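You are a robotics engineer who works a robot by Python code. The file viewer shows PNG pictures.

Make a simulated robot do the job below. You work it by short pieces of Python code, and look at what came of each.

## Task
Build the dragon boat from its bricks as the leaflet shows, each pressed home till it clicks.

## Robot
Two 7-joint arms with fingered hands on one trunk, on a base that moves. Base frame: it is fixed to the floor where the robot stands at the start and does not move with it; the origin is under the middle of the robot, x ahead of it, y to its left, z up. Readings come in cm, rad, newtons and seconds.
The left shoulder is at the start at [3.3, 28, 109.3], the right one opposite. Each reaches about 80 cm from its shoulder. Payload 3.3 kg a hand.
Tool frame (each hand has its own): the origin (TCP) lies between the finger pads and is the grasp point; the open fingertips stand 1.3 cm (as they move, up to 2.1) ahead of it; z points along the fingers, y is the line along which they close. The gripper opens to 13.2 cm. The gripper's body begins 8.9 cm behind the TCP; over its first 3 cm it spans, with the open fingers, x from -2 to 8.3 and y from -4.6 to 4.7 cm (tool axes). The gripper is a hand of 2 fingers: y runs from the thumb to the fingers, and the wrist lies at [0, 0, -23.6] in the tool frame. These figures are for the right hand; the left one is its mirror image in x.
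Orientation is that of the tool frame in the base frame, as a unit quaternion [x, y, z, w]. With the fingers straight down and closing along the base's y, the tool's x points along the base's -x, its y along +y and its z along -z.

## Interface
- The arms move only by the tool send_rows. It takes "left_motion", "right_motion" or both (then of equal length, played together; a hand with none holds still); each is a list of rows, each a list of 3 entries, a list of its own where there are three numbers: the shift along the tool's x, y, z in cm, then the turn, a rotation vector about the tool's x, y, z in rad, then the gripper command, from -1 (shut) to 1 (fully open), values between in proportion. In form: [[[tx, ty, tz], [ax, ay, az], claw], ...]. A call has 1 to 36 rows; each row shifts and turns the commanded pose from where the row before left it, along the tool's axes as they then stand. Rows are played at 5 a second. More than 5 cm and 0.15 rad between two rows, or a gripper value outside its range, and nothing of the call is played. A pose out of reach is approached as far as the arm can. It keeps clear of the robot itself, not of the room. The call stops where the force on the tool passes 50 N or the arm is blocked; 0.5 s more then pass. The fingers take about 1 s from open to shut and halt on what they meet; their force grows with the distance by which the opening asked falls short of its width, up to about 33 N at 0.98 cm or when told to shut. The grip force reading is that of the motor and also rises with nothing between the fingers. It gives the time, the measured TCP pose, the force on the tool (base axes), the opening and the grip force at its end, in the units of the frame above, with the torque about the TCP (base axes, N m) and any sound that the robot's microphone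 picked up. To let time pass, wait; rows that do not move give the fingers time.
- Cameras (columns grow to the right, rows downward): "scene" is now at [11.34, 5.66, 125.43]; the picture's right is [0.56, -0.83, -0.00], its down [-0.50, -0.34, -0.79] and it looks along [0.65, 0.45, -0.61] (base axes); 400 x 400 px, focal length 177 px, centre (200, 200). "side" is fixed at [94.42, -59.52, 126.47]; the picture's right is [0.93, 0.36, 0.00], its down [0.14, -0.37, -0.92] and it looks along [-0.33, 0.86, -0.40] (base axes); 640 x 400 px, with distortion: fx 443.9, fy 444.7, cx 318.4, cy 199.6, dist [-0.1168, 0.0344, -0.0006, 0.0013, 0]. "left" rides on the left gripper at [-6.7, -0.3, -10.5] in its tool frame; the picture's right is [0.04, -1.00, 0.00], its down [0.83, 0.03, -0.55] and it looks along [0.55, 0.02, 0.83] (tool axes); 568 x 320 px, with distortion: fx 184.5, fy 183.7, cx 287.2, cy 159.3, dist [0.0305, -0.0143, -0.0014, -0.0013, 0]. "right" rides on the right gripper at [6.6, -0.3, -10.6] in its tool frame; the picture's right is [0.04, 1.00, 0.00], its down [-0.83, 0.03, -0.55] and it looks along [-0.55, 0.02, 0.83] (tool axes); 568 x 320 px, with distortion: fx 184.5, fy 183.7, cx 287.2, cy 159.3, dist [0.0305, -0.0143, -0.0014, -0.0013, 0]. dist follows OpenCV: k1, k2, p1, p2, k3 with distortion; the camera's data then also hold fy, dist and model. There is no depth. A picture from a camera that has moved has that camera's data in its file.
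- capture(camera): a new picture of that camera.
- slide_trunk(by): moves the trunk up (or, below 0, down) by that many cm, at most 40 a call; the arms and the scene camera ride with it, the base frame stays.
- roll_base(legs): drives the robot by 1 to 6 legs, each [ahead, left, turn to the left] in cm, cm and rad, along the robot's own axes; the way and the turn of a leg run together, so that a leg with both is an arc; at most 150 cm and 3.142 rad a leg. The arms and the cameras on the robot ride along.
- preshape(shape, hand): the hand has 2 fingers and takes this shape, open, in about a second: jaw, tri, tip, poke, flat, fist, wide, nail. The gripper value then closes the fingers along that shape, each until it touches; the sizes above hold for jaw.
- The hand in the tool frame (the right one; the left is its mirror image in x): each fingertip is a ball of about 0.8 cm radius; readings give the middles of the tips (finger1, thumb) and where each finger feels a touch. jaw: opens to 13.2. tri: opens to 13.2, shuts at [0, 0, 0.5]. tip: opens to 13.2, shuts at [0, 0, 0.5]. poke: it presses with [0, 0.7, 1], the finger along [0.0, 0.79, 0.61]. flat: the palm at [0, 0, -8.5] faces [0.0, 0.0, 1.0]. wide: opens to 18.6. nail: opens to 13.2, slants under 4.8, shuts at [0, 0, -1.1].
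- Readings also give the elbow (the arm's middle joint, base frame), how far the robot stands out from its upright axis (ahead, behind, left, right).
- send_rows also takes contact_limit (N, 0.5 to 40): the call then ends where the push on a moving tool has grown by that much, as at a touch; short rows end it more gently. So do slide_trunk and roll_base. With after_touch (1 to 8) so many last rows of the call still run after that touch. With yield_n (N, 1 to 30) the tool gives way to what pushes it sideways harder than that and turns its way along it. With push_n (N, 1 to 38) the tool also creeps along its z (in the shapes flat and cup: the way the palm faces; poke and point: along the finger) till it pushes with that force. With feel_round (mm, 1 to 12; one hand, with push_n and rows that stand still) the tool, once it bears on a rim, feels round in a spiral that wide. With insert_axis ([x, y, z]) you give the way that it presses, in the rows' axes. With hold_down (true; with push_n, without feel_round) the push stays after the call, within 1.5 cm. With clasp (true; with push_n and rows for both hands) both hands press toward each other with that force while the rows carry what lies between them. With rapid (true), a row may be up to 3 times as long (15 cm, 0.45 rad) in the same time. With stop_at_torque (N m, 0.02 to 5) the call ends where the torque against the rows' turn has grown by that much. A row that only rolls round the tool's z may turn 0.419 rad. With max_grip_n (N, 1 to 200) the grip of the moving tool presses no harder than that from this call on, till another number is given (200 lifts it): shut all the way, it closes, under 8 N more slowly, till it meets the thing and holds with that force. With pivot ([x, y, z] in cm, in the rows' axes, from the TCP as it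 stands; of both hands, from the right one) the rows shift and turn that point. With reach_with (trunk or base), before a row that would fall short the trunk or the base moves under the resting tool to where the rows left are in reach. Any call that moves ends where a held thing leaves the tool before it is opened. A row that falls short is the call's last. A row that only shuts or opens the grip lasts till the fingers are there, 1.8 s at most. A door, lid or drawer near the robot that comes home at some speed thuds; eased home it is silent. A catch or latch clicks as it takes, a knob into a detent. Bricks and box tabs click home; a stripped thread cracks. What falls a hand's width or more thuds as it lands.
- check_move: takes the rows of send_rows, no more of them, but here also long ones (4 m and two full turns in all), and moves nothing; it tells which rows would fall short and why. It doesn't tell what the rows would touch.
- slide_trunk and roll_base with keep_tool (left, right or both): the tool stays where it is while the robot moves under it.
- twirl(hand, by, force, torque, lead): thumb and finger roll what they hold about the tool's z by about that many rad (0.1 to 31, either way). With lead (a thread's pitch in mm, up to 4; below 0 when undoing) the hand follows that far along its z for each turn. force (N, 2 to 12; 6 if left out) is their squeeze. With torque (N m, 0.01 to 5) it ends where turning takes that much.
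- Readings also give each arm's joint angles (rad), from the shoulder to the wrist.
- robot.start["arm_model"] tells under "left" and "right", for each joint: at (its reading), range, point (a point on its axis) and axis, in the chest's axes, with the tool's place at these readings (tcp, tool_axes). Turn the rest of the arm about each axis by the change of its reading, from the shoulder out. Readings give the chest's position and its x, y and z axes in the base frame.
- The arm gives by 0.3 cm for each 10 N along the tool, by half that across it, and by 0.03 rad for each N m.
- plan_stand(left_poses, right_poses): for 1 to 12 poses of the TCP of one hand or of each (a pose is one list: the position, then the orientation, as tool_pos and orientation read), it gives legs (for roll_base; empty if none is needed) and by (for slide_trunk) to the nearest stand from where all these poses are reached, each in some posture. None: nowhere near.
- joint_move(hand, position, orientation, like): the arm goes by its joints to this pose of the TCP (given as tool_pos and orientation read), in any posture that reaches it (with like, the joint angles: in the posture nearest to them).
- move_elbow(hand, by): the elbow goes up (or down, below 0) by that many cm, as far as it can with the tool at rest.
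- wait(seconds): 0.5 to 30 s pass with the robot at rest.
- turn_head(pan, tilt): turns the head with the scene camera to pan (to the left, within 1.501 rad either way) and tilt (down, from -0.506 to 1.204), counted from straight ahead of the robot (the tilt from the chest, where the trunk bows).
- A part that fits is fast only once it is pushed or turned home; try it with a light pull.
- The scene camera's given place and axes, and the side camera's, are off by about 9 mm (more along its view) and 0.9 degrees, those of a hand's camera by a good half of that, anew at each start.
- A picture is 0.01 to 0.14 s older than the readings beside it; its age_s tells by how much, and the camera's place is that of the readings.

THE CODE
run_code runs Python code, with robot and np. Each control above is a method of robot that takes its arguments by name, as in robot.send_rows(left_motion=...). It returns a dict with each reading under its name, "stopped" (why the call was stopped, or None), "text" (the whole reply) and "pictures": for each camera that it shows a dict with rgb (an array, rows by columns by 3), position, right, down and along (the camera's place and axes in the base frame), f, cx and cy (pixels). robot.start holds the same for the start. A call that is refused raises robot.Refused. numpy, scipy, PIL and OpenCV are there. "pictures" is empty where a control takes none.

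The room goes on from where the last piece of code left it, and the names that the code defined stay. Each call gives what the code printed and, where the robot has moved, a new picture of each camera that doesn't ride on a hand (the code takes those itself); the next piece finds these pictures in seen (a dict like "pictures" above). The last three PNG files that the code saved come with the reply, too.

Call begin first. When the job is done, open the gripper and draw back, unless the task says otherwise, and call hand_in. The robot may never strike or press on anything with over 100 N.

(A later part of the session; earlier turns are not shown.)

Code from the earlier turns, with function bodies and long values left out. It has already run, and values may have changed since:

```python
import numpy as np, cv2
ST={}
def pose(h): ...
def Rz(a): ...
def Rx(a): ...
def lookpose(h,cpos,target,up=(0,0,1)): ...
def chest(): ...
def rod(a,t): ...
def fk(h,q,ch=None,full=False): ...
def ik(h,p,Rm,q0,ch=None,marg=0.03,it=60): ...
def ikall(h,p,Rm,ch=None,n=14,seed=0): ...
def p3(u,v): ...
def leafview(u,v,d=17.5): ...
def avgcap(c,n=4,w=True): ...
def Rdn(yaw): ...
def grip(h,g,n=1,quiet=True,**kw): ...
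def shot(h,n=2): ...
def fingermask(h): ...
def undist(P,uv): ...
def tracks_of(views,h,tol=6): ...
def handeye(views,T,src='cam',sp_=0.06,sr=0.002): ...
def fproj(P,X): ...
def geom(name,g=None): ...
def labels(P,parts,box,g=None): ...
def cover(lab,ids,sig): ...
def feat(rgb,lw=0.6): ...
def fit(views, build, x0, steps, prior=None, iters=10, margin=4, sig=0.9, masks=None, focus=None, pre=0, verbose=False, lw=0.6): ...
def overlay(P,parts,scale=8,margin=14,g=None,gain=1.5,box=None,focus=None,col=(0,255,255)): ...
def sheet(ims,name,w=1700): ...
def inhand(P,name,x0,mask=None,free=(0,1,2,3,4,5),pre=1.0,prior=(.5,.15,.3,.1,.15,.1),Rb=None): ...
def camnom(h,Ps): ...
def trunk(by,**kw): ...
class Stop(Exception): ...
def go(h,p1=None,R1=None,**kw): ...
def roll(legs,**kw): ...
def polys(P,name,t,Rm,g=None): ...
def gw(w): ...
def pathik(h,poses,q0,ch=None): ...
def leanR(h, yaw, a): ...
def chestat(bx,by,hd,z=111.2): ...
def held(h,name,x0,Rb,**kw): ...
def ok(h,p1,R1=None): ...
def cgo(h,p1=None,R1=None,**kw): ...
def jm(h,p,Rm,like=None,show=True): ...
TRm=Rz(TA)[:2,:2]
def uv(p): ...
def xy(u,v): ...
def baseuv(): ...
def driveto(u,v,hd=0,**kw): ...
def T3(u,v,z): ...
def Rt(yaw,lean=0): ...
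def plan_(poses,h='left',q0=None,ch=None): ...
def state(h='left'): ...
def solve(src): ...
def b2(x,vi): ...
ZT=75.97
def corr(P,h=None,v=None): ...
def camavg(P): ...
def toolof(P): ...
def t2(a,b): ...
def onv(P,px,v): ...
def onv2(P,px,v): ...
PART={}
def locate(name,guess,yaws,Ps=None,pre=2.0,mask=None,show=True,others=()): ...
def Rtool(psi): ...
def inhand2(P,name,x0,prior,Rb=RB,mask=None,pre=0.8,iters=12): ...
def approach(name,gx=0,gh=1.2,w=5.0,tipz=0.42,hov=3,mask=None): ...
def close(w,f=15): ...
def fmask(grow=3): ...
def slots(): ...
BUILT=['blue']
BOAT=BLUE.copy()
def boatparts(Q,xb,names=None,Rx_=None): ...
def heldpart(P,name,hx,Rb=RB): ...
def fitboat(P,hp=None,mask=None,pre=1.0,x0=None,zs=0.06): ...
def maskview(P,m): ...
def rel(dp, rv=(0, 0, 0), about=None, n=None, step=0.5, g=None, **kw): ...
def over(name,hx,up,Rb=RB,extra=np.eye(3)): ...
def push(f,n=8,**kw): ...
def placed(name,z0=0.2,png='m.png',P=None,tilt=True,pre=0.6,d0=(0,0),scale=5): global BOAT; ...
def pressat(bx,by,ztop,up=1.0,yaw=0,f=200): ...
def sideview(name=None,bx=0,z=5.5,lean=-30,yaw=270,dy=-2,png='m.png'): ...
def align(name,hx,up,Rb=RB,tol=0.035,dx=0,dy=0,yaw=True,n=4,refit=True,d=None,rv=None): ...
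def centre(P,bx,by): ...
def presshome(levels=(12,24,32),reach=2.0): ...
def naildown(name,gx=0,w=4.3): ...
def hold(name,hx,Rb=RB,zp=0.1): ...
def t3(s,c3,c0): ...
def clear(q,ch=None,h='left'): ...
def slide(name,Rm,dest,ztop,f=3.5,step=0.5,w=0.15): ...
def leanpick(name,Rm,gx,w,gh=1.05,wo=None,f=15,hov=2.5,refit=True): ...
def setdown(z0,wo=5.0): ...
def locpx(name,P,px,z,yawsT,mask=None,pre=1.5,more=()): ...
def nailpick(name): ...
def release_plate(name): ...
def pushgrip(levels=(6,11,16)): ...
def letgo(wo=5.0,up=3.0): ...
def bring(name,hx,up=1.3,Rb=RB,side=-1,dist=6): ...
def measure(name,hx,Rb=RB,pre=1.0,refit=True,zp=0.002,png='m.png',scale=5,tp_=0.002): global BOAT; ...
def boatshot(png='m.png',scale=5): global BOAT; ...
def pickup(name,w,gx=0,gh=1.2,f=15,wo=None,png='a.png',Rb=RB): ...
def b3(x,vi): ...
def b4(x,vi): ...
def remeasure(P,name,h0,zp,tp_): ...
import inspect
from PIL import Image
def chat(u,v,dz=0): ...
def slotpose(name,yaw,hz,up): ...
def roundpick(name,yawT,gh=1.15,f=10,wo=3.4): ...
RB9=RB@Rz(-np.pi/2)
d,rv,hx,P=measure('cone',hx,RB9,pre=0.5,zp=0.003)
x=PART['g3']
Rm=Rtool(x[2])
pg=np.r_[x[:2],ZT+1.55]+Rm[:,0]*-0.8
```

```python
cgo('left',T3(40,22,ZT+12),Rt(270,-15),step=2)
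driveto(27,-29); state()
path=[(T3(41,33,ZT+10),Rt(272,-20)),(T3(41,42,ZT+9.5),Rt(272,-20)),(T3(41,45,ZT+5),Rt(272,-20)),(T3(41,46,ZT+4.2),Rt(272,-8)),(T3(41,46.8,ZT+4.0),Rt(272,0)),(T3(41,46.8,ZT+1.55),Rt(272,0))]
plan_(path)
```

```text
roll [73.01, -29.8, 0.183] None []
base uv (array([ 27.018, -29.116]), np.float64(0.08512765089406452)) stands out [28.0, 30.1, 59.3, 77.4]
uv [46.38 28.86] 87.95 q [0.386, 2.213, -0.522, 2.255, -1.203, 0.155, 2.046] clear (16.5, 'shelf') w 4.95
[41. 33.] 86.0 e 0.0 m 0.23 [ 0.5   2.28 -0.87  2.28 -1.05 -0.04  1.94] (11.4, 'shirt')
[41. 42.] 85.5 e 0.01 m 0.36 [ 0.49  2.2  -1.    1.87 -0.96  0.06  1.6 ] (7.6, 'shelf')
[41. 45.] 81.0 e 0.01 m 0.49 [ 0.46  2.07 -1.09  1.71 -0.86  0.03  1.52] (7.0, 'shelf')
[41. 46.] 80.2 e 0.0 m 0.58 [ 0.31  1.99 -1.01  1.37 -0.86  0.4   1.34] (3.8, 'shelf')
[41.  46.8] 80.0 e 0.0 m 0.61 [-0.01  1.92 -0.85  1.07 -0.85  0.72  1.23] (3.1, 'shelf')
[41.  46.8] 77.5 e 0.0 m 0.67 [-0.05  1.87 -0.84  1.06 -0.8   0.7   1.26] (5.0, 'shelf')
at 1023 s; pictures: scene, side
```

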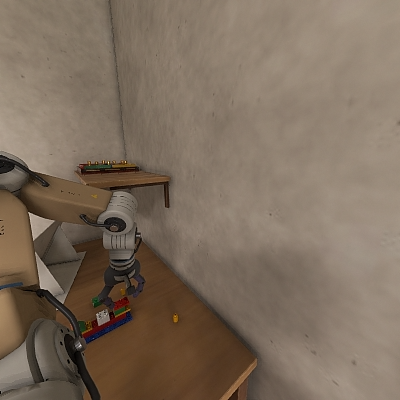

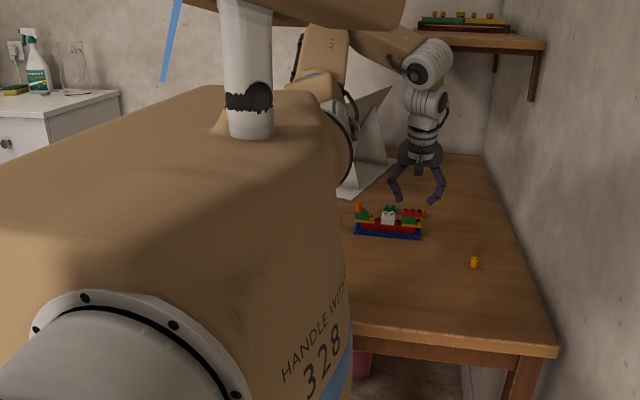

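```python
for p,Rm in path[:3]:
    cgo('left',p,Rm,g=gw(5),step=1.5); state()
P=shot('left'); x=locate('g3',PART['g3'],[PART['g3'][2]],Ps=[P],pre=1.0,mask=fmask(0))
for p,Rm in path[3:5]:
    cgo('left',p,Rm,g=gw(5),step=0.7,astep=0.05,contact_limit=4); state()
P=shot('left'); x=locate('g3',PART['g3'],[PART['g3'][2]],Ps=[P],pre=1.0,mask=fmask(0)); Image.fromarray(cv2.resize(np.ascontiguousarray(P['rgb']),None,fx=2,fy=2)).save('l.png')
```

```text
uv [40.98 32.93] 85.88 q [0.569, 2.264, -0.88, 2.283, -1.112, -0.033, 1.93] clear (11.4, 'shirt') w 4.95
uv [40.98 41.99] 85.77 q [0.555, 2.196, -0.995, 1.874, -1.025, 0.049, 1.571] clear (7.7, 'shelf') w 4.95
uv [41.01 45.06] 80.91 q [0.548, 2.066, -1.119, 1.709, -0.909, 0.01, 1.492] clear (6.8, 'shelf') w 4.95
g3 [72.831 48.097  1.783] uv [40.904 47.534] yawT 91.8 res 2.3
uv [40.97 46.09] 80.25 q [0.449, 1.965, -1.038, 1.356, -0.977, 0.349, 1.278] clear (3.3, 'shelf') w 4.95
uv [40.92 46.79] 79.86 q [0.112, 1.857, -0.782, 0.998, -1.073, 0.621, 1.066] clear (2.4, 'shelf') w 4.95
g3 [72.826 48.071  1.78 ] uv [40.895 47.509] yawT 91.6 res 2.5
at 1032 s; pictures: scene, side, loc.png, l.png
```

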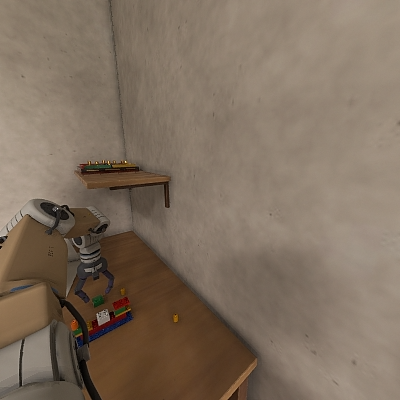

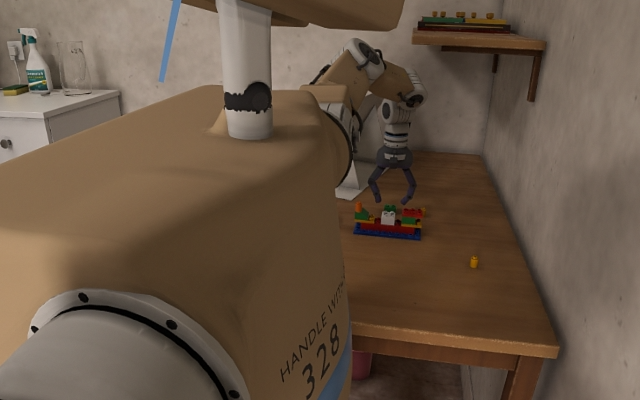

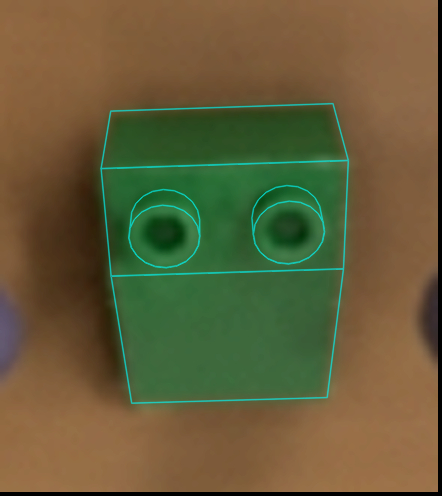

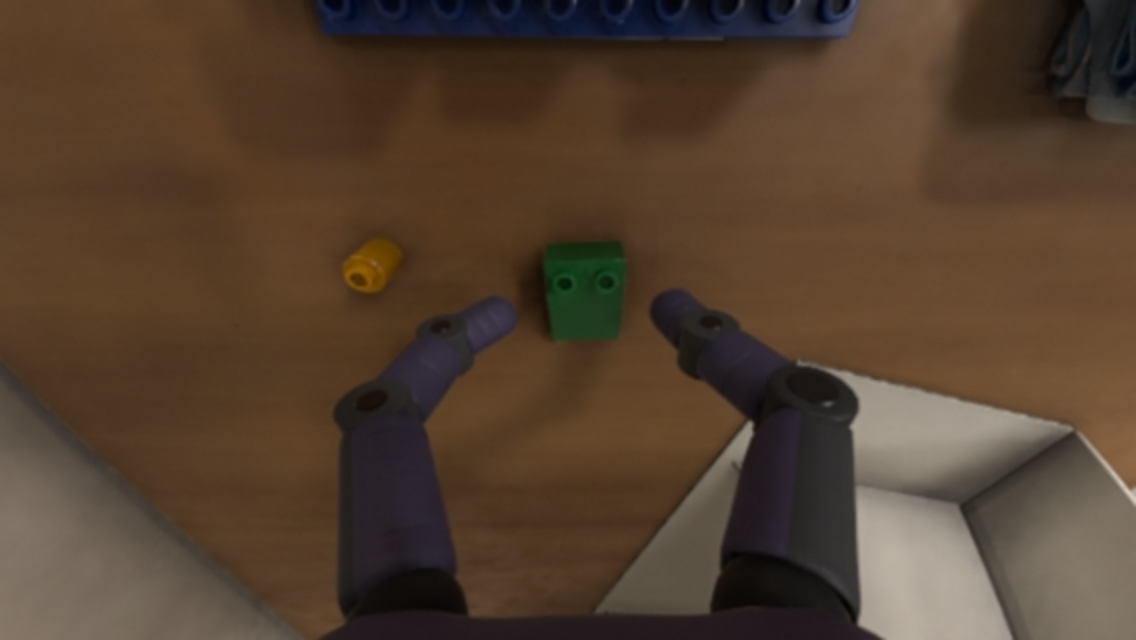

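```python
exec(inspect.getsource(pickup).replace('wo or w+1.8)','wo or w+1.8,hov=2.2)'))
hx=pickup('g3',3.2,gx=-0.8,gh=1.12,f=20); state(); print(ST['left_touch'])
```

```text
g3 [72.847 48.06   1.781] uv [40.913 47.495] yawT 91.6 res 2.4
closed w 2.74 gf 19.8 [[0.02, 2.11, 0.51], [-0.07, -2.17, 0.34]] [[-0.01, 1.42, 0.56], [-0.04, -1.65, 0.51]] F [-0.8, 0.9, 0.1]
expected [0.865 0.169 1.623] nominal z 1.54
on table [ 0.997 -0.057  1.596 -0.001  0.007  0.007]
lifted [ 1.007 -0.055  1.596 -0.004  0.011  0.005]
uv [40.8 46.7] 79.32 q [0.12, 1.847, -0.785, 0.995, -1.075, 0.611, 1.065] clear (2.8, 'shelf') w 2.74
[[-0.05, 1.56, 0.52], [0.01, -1.75, 0.43]]
at 1039 s; pictures: scene, side, a.png
```

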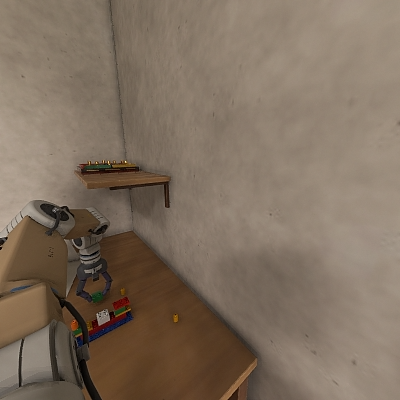

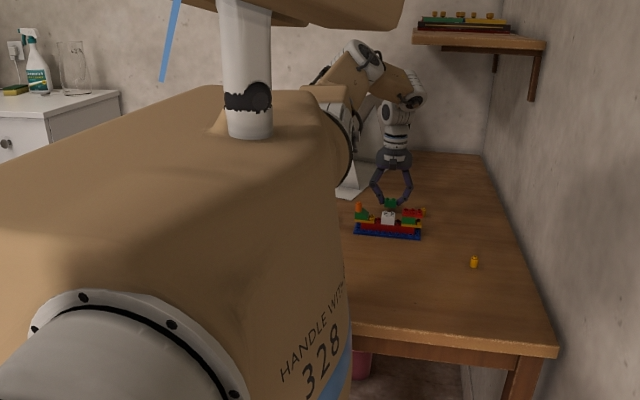

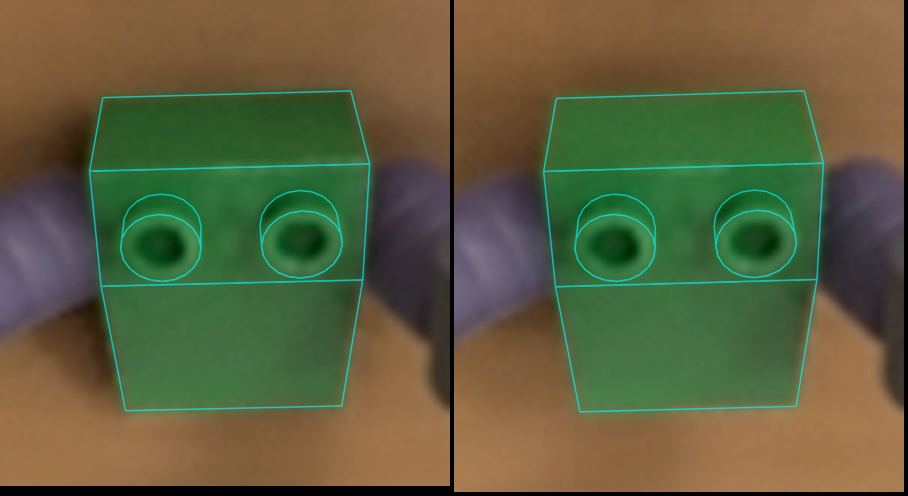

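```python
for p,Rm in [(T3(41,45.6,ZT+4.5),Rt(272,-10)),(T3(41,45,ZT+5.5),Rt(272,-20)),(T3(41,43,ZT+10),Rt(272,-20)),(T3(41,32,ZT+10.5),Rt(272,-15)),(T3(44.5,29,ZT+10.5),Rt(225,0))]:
    cgo('left',p,Rm,step=1.0,astep=0.06); state()
bring('g3',hx)
MG=1
d,rv,hx,P=measure('g3',hx,pre=1.0,zp=0.003,scale=5); print(ST['left_width'],ST['left_touch'])
```

```text
uv [41.1 45.7] 80.62 q [0.559, 1.97, -1.056, 1.414, -1.038, 0.26, 1.276] clear (3.3, 'shelf') w 2.74
uv [41.25 45.04] 81.5 q [0.62, 2.049, -1.098, 1.691, -1.004, -0.003, 1.459] clear (6.2, 'shelf') w 2.74
uv [40.76 42.81] 86.15 q [0.637, 2.166, -0.998, 1.815, -1.101, 0.054, 1.511] clear (6.5, 'shelf') w 2.74
uv [41.14 32.15] 86.27 q [0.682, 2.234, -0.881, 2.236, -1.199, 0.07, 1.864] clear (11.8, 'shirt') w 2.72
uv [44.35 28.93] 86.41 q [0.59, 2.157, -0.764, 2.033, -1.203, 0.379, 0.958] clear (11.0, 'shelf') w 2.72
uv [45.45 35.05] 84.51 q [0.391, 2.098, -0.773, 1.726, -1.103, 0.426, -0.035] clear (6.4, 'shelf') w 2.71
g3 offset from slot [ 0.045 -0.049  1.305] rot [ 0.01  -0.003  0.002] | boat [74.942 35.899 76.013  0.169] | in hand [0.984 0.059 1.597 0.003 0.009 0.003] [5.0]
2.69 [[0.01, 1.58, 0.46], [-0.07, -1.57, 0.36]]
at 1055 s; pictures: scene, side, m.png
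```

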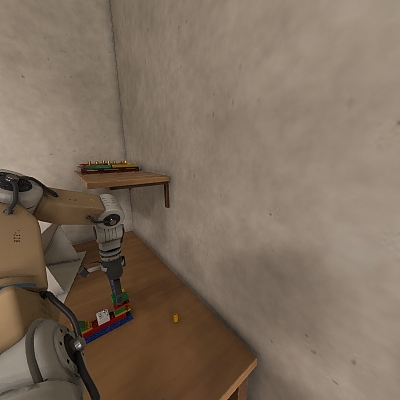

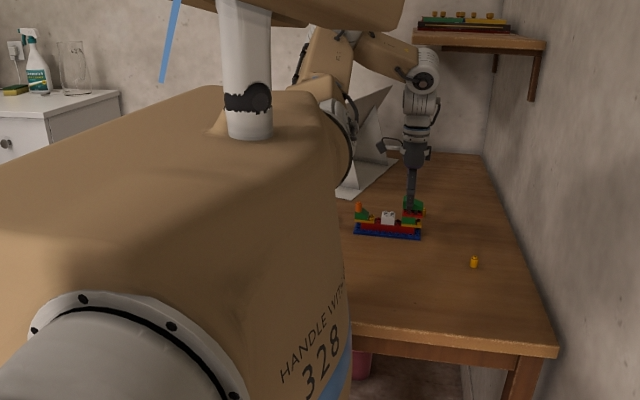

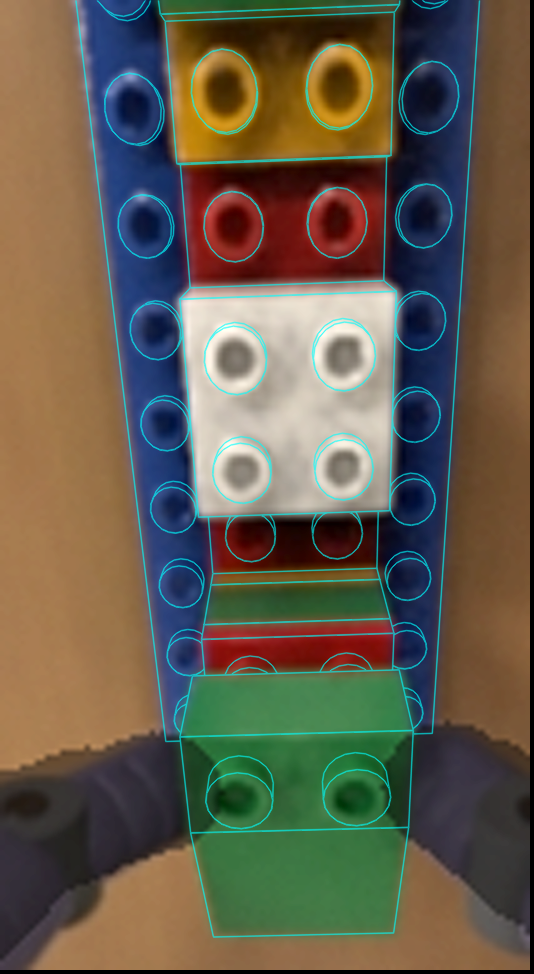

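```python
hx=align('g3',hx,0.62,d=d,rv=rv,n=5,dx=0.01)
z0=pose('left')[0][2]
r=rel([0,0,-0.75],step=0.05,contact_limit=2.5); print('went down',z0-pose('left')[0][2])
d,rv,hx2,P=measure('g3',hx,pre=0.5,zp=0.003,scale=6)
```

```text
g3 offset from slot [0.098 0.029 0.598] rot [ 0.016 -0.     0.001] | boat [74.929 35.89  76.125  0.17 ] | in hand [0.982 0.052 1.597 0.01  0.008 0.004] [4.9]
g3 offset from slot [-0.03  -0.013  0.668] rot [ 0.021 -0.002 -0.   ] | boat [75.053 35.784 76.082  0.173] | in hand [0.98  0.047 1.598 0.016 0.006 0.005] [4.5]
g3 offset from slot [-0.026 -0.005  0.667] rot [ 0.026 -0.002  0.001] | boat [75.056 35.784 76.083  0.173] | in hand [0.982 0.037 1.599 0.021 0.006 0.004] [5.0]
g3 offset from slot [0.062 0.02  0.552] rot [ 0.033 -0.001  0.004] | boat [74.9   35.855 75.969  0.169] | in hand [0.98  0.028 1.599 0.026 0.006 0.002] [5.0]
t=1063.3 stopped=stopped in row 11 (left hand): the force on the tool changed by as much as was asked; the commanded pose now lies on the row's line, as far along as the tool got
  left p=[79.54, 36.71, 83.61] q=[0.997, 0.083, 0.0, 0.0] F=[-0.1, 0.0, 0.6] T=[-0.02, 0.01, 0.0] w=2.67 gf=20.0
  | left_touch: [[-0.05, 1.51, 0.47], [0.04, -1.62, 0.43]]
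  | left joints allow a turn about the tool's z of: [3.316, -3.142]
  | stopped in row 11 (left hand): the force on the tool changed by as much as was asked; the commanded pose now lies on the row's line, as far along as the tool got
went down 0.3499999999999943
g3 offset from slot [0.103 0.03  0.248] rot [ 0.025 -0.01   0.003] | boat [74.868 35.924 76.092  0.166] | in hand [ 0.999 -0.065  1.599  0.025  0.011 -0.   ] [4.8]
at 1064 s; pictures: scene, side, m.png
```

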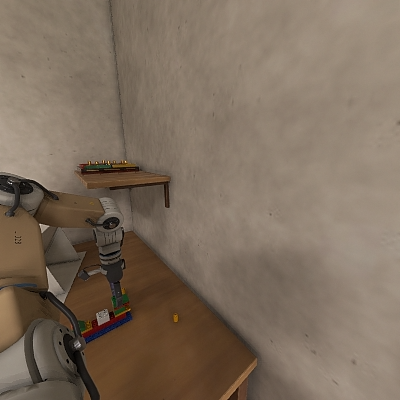

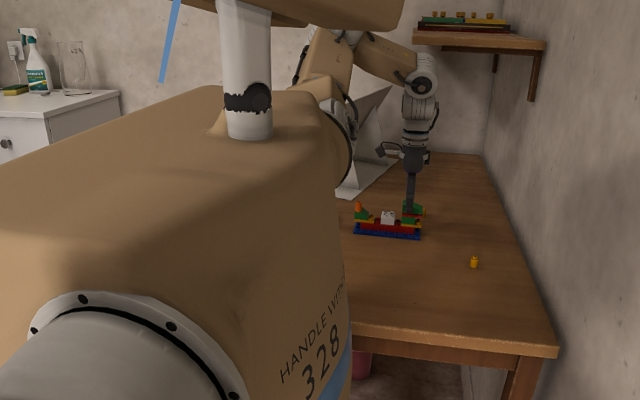

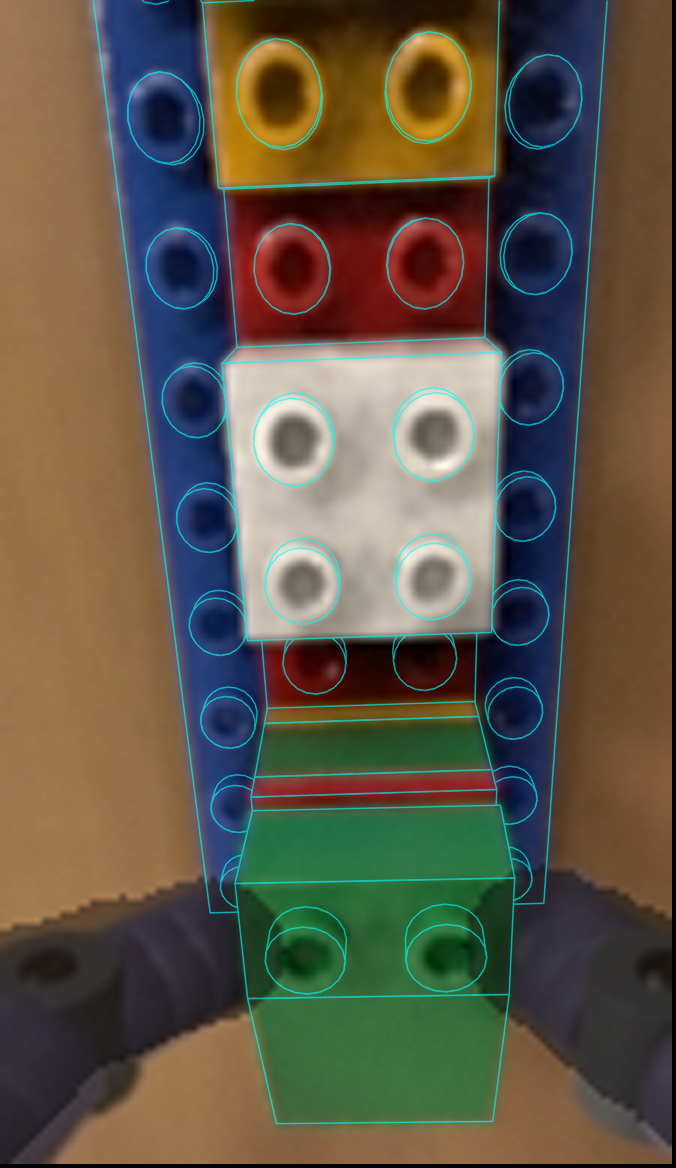

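```python
c=pushgrip((6,11,15))
d,rv,hx2,P=measure('g3',hx,pre=0.5,zp=0.05,tp_=0.02,scale=6)
```

```text
t=1065.5 stopped=None
  left p=[79.48, 36.82, 83.41] q=[0.997, 0.083, 0.001, -0.001] F=[0.5, 0.2, 6.0] T=[0.01, -0.01, 0.0] w=2.72 gf=19.9
  | left_mean force: [-0.01, 0.41, 4.83]
  | left_touch: [[0.02, 1.51, 0.55], [-0.02, -1.52, 0.38]]
  | right_mean force: [-0.09, -0.18, 0.0]
  | left joints allow a turn about the tool's z of: [3.316, -3.142]
  dz -0.2 [[0.01, 1.96, 0.51], [0.11, -2.17, 0.41]]
t=1067.3 stopped=None
  left p=[79.57, 36.75, 83.38] q=[0.997, 0.083, 0.0, -0.001] F=[-0.7, -1.1, 9.5] T=[0.03, -0.06, -0.01] w=2.79 gf=20.1
  | left_mean force: [-0.89, 0.23, 9.31]
  | left_touch: [[0.02, 1.59, 0.5], [0.03, -1.63, 0.36]]
  | right_mean force: [0.14, -0.11, 0.05]
  | left joints allow a turn about the tool's z of: [3.316, -3.142]
  dz -0.03 [[0.01, 1.96, 0.51], [-0.04, -2.09, 0.42]]
t=1069.2 stopped=None
  left p=[79.41, 36.6, 83.17] q=[0.997, 0.083, 0.001, -0.001] F=[-2.1, 0.5, 16.2] T=[-0.02, 0.0, 0.02] w=2.92 gf=20.4
  | left_mean force: [-2.43, 0.12, 12.87]
  | left_touch: [[0.02, 1.5, 0.44], [0.03, -1.62, 0.31]]
  | right_mean force: [-0.01, -0.05, -0.05]
  | left joints allow a turn about the tool's z of: [3.316, -3.142]
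  dz -0.21 [[0.0, 2.05, 0.42], [0.02, -2.21, 0.36]]
g3 offset from slot [ 0.238  0.031 -0.06 ] rot [ 0.018 -0.092 -0.   ] | boat [74.853 35.929 76.086  0.164] | in hand [ 1.169 -0.065  1.481  0.014  0.089  0.003] [5.1]
at 1070 s; pictures: scene, side, m.png
```

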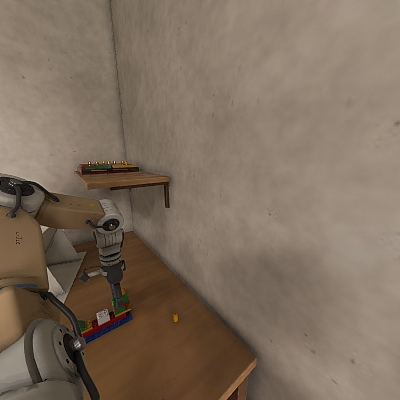

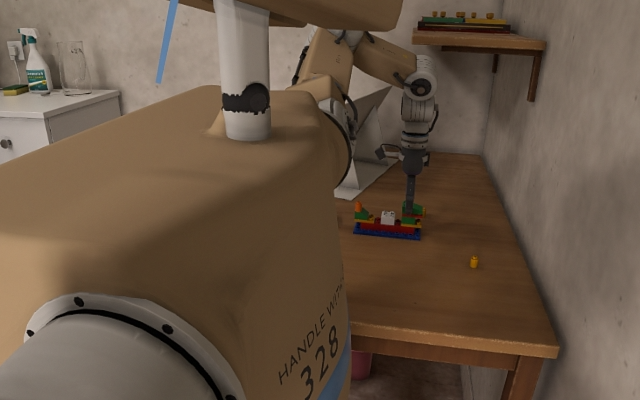

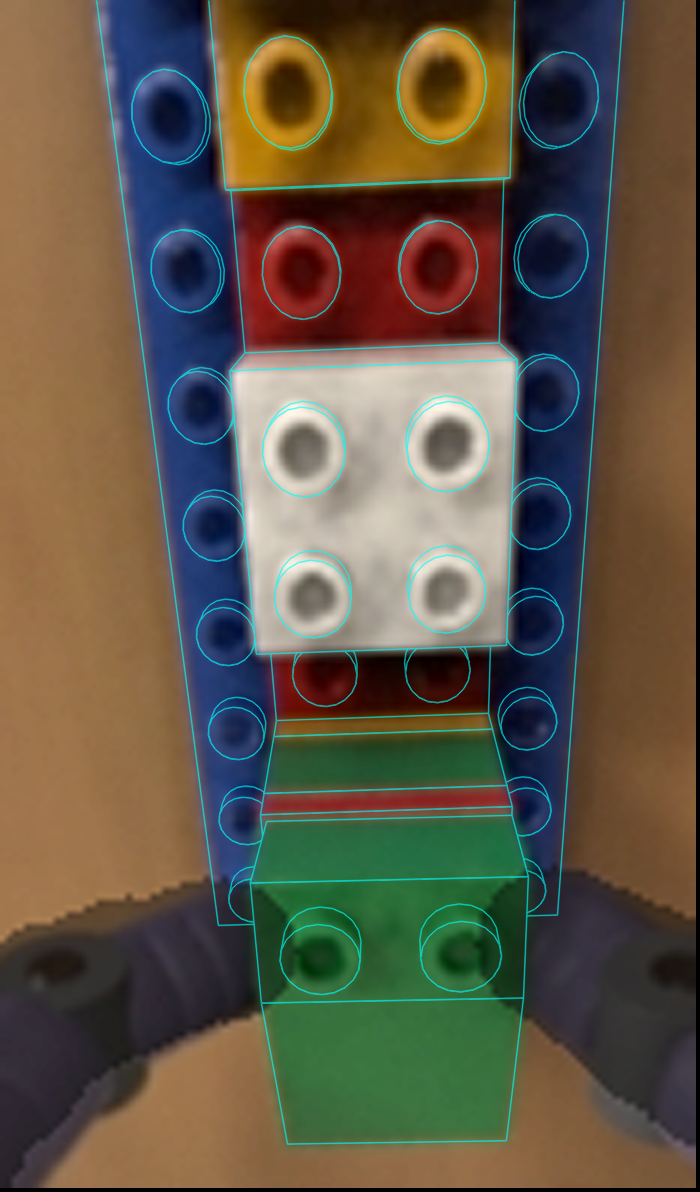

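```python
letgo(wo=5.0,up=3.0); rel([0,0,0.3],step=1)
cgo('left',pose('left')[0]+Rz(BOAT[3])@[0,-3,0.5],None,step=1)
sideview(None,bx=4.5,z=10.3,lean=-42,dy=-0.5)
x,P=placed('g3',0.2,png='m.png',scale=7); state()
Image.fromarray(cv2.resize(np.ascontiguousarray(P['rgb'][20:180,180:400]),None,fx=6,fy=6,interpolation=cv2.INTER_CUBIC)).save('l.png')
```

```text
F [-2.4, -0.5, 8.0]
g3 lies at [ 0.049  0.084  0.128 -0.017 -0.079 -0.011] | boat [74.921 35.976 76.061  0.17 ] [2.1]
uv [45.02 34.57] 86.3 q [-0.119, 2.244, -0.424, 2.433, -1.227, -0.469, 2.464] clear (13.5, 'shirt') w 13.08
at 1081 s; pictures: scene, side, m.png, l.png
```

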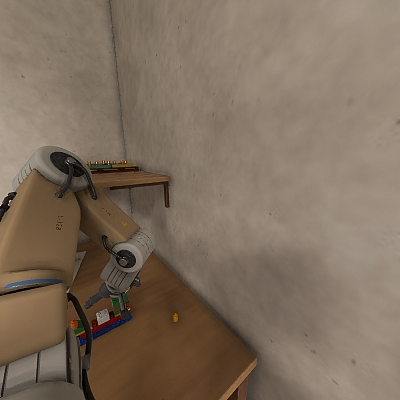

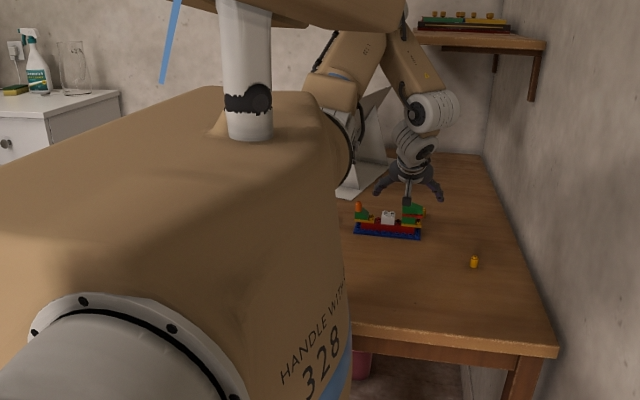

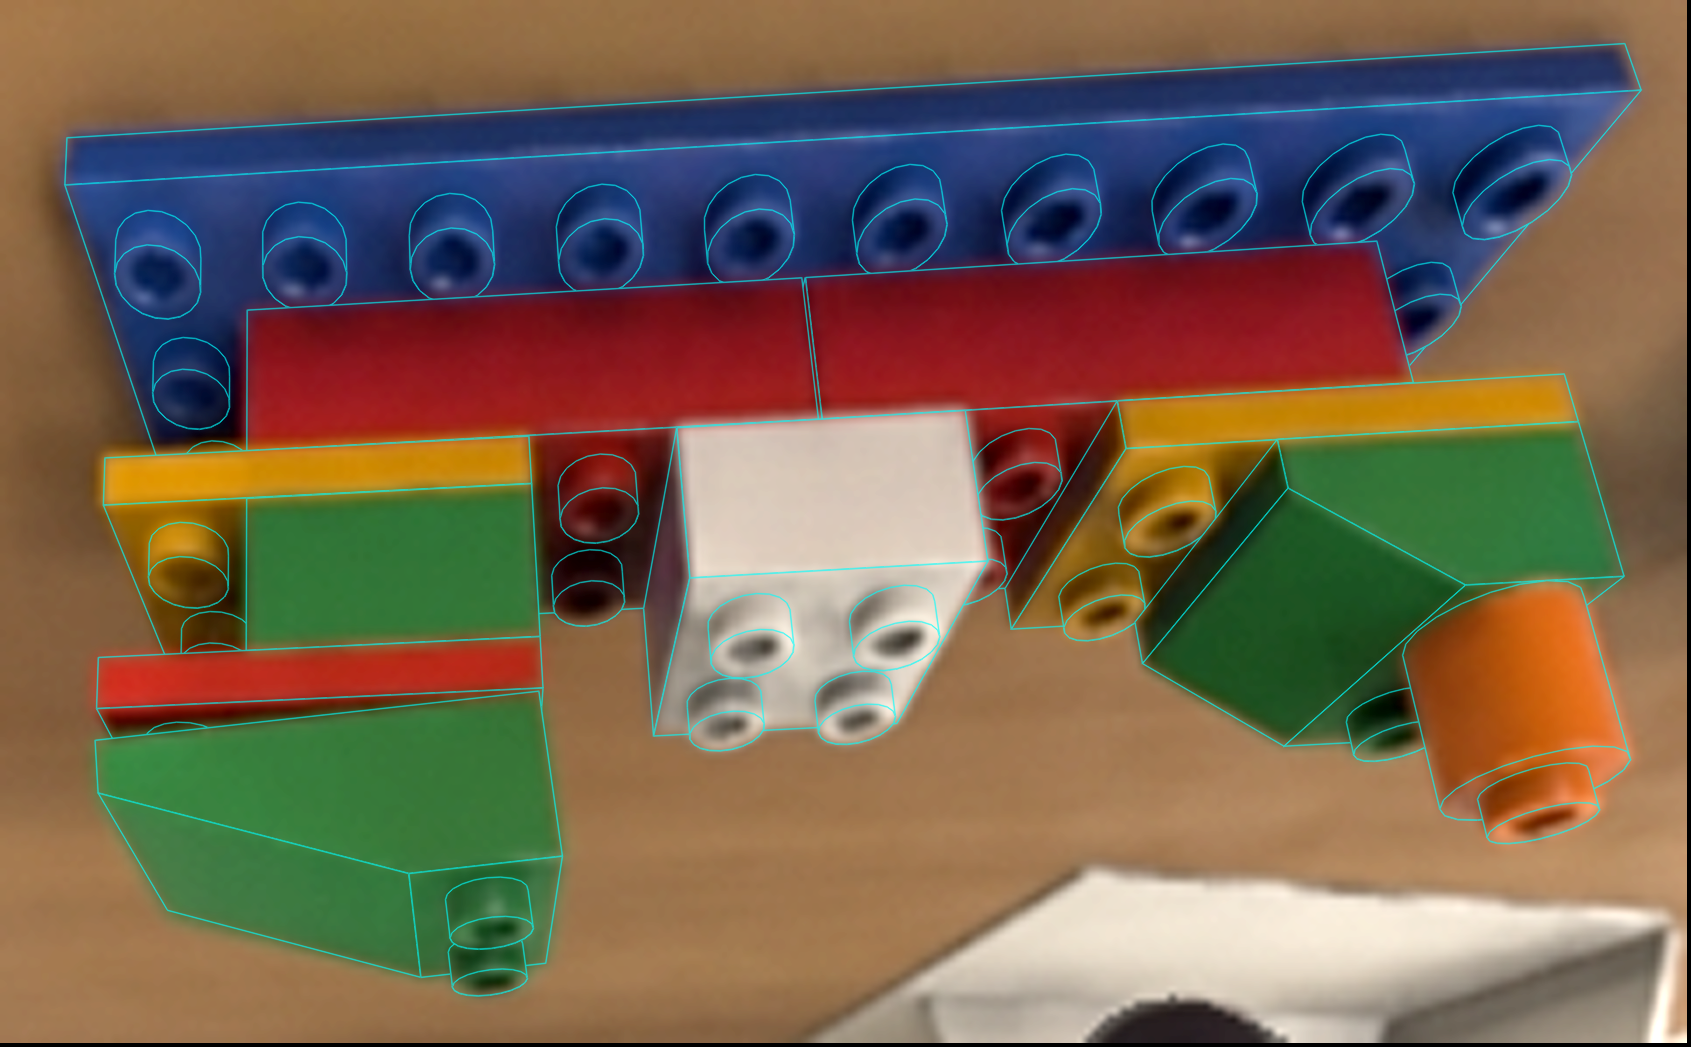

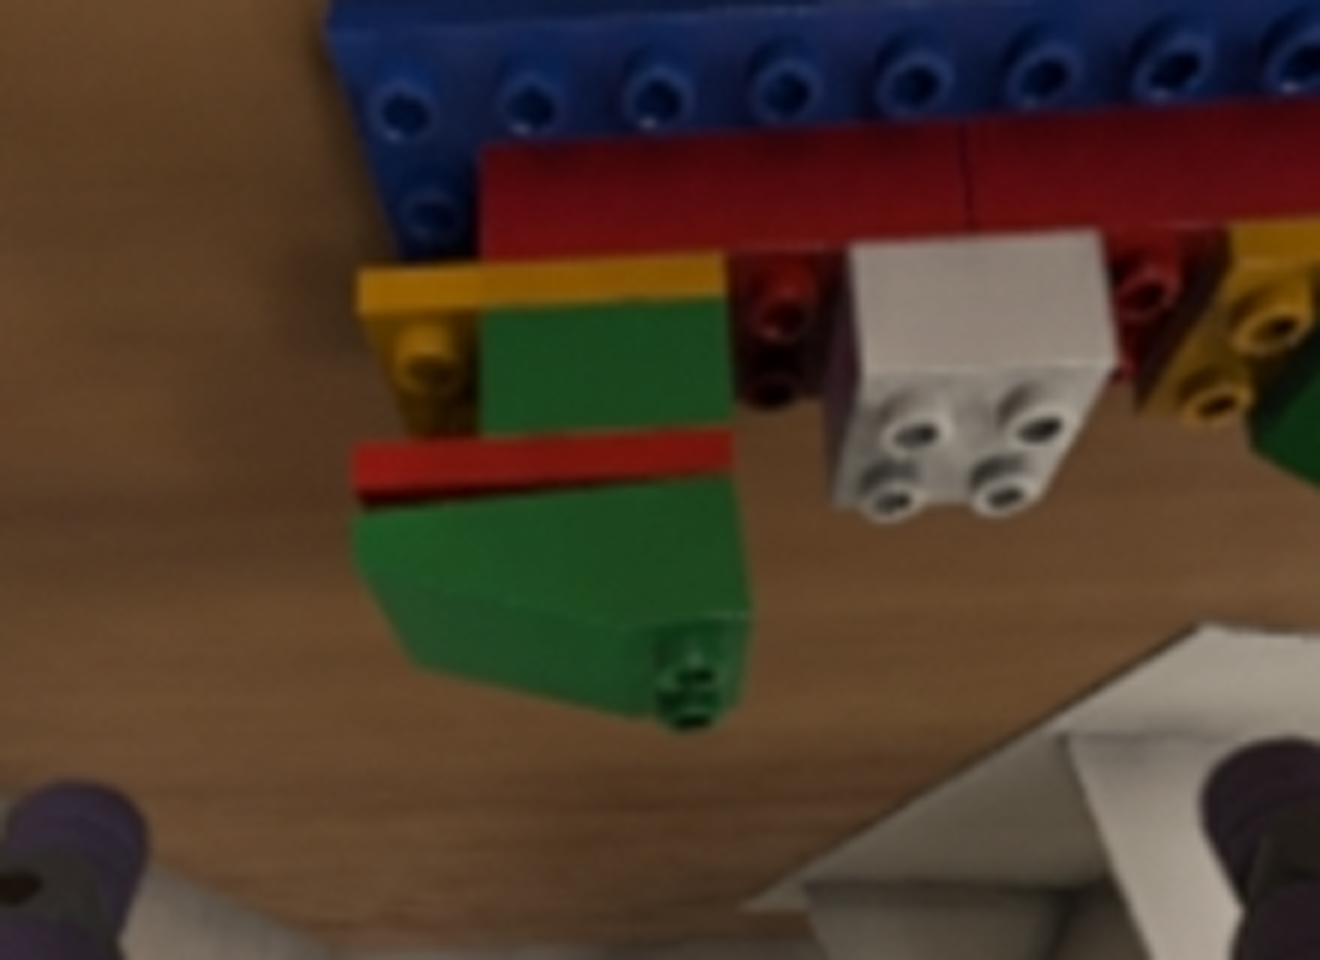

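```python
cgo('left',T3(46,31,ZT+12),Rt(255,-15),g=gw(2),step=1.2,astep=0.1); state()
cgo('left',T3(47,34,ZT+11),Rt(185,0),g=gw(1),step=1.2,astep=0.1); state()
P,m=pressat(6.45,0,7.7)
x,P=placed('g3',0.2,P=P,png='a.png'); centre(P,6.45,0); state()
c=presshome((8,14,20),reach=2.2)
```

```text
uv [46.05 31.12] 87.98 q [0.428, 2.306, -0.707, 2.208, -1.004, 0.147, 1.681] clear (14.3, 'shelf') w 4.77
uv [47.12 33.99] 86.92 q [0.166, 2.271, -0.742, 1.777, -0.84, 0.565, 0.197] clear (6.5, 'shelf') w 1.03
g3 lies at [ 0.195  0.033 -0.028  0.008 -0.111  0.004] | boat [74.933 35.907 76.038  0.164] [2.4]
tips in boat [ 6.478  0.026 10.064]
uv [47.18 35.16] 86.12 q [0.122, 2.248, -0.747, 1.723, -0.812, 0.576, 0.089] clear (6.1, 'shelf') w 0.01
t=1093.5 stopped=stopped in row 15 (left hand): the force on the tool changed by as much as was asked; the commanded pose now lies on the row's line, as far along as the tool got
  left p=[81.21, 36.91, 84.82] q=[0.996, 0.089, 0.0, 0.0] F=[0.3, 0.5, 1.5] T=[-0.02, -0.02, 0.02] w=0.01 gf=33.2
  | left joints allow a turn about the tool's z of: [3.491, -3.142]
  | stopped in row 15 (left hand): the force on the tool changed by as much as was asked; the commanded pose now lies on the row's line, as far along as the tool got
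t=1095.2 stopped=None
  left p=[81.23, 36.92, 84.79] q=[0.996, 0.089, 0.0, -0.002] F=[0.8, 0.0, 6.9] T=[0.0, 0.04, 0.01] w=0.01 gf=32.7
  | left_mean force: [0.57, 0.55, 6.64]
  | right_mean force: [-0.07, -0.07, -0.01]
  | left joints allow a turn about the tool's z of: [3.491, -3.142]
  dz -0.03 [[-0.05, 0.56, 0.35], [-0.01, -0.4, 0.29]]
t=1097.0 stopped=None
  left p=[81.25, 36.91, 84.77] q=[0.996, 0.089, -0.001, -0.002] F=[0.0, 1.3, 14.0] T=[0.05, 0.07, -0.01] w=0.01 gf=32.8
  | left_mean force: [-0.09, 0.76, 12.91]
  | right_mean force: [0.04, 0.03, 0.09]
  | left joints allow a turn about the tool's z of: [3.491, -3.142]
  dz -0.02 [[-0.05, 0.56, 0.35], [-0.01, -0.4, 0.29]]
t=1098.8 stopped=None
  left p=[81.44, 37.03, 84.37] q=[0.996, 0.087, 0.002, -0.003] F=[4.0, -0.7, 19.6] T=[-0.14, 0.02, 0.04] w=0.01 gf=33.0
  | left_mean force: [2.76, 0.33, 17.46]
  | right_mean force: [-0.02, -0.07, -0.03]
  | left joints allow a turn about the tool's z of: [3.491, -3.142]
  | heard: click
  dz -0.4 [[-0.05, 0.56, 0.35], [-0.01, -0.4, 0.29]]
CLICK
at 1099 s; pictures: scene, side, a.png
```

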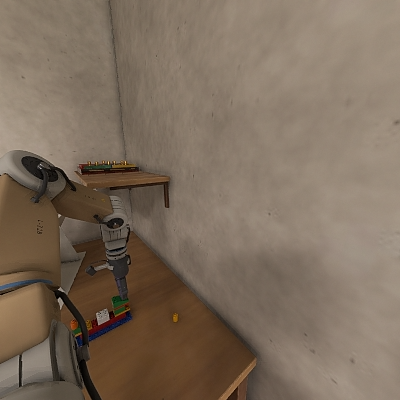

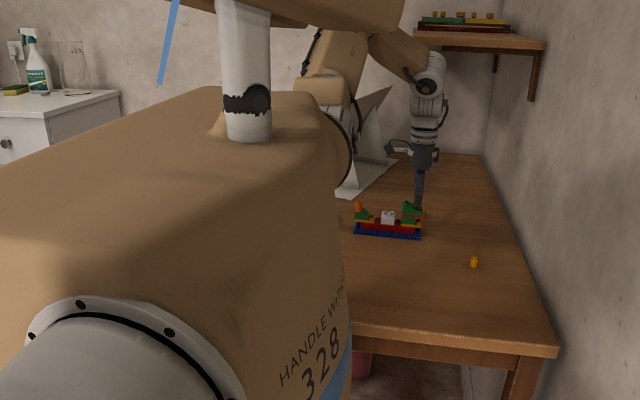

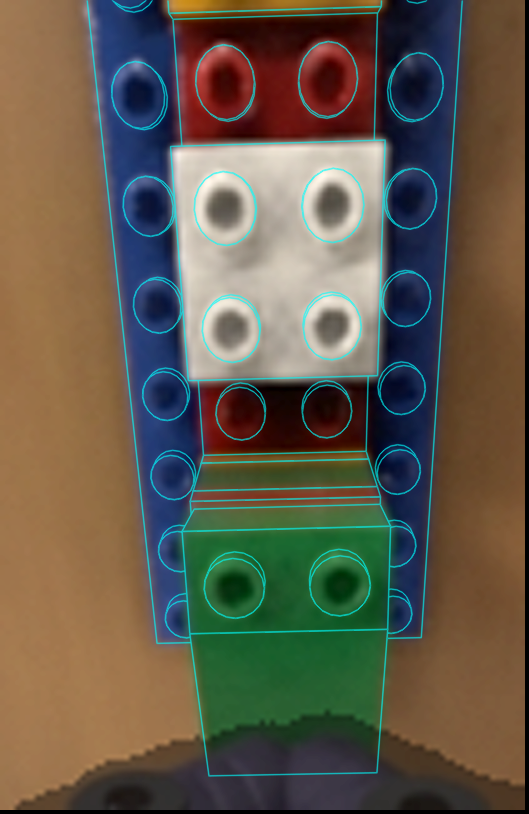

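```python
rel([0,0,1.0],step=0.2); rel([0,0,2.0],step=0.6); BUILT.append('g3')
cgo('left',T3(46,31,ZT+12),Rt(255,-15),g=gw(4),step=1.2,astep=0.1)
sideview(None,bx=3,z=10.5,lean=-42,dy=-0.5); boatshot(scale=6); state()
```

```text
boat [74.719 35.892 76.026  0.168] [4.2]
uv [43.98 34.56] 86.66 q [-0.028, 2.262, -0.504, 2.468, -1.21, -0.476, 2.442] clear (12.9, 'shirt') w 13.06
at 1108 s; pictures: scene, side, m.png
```

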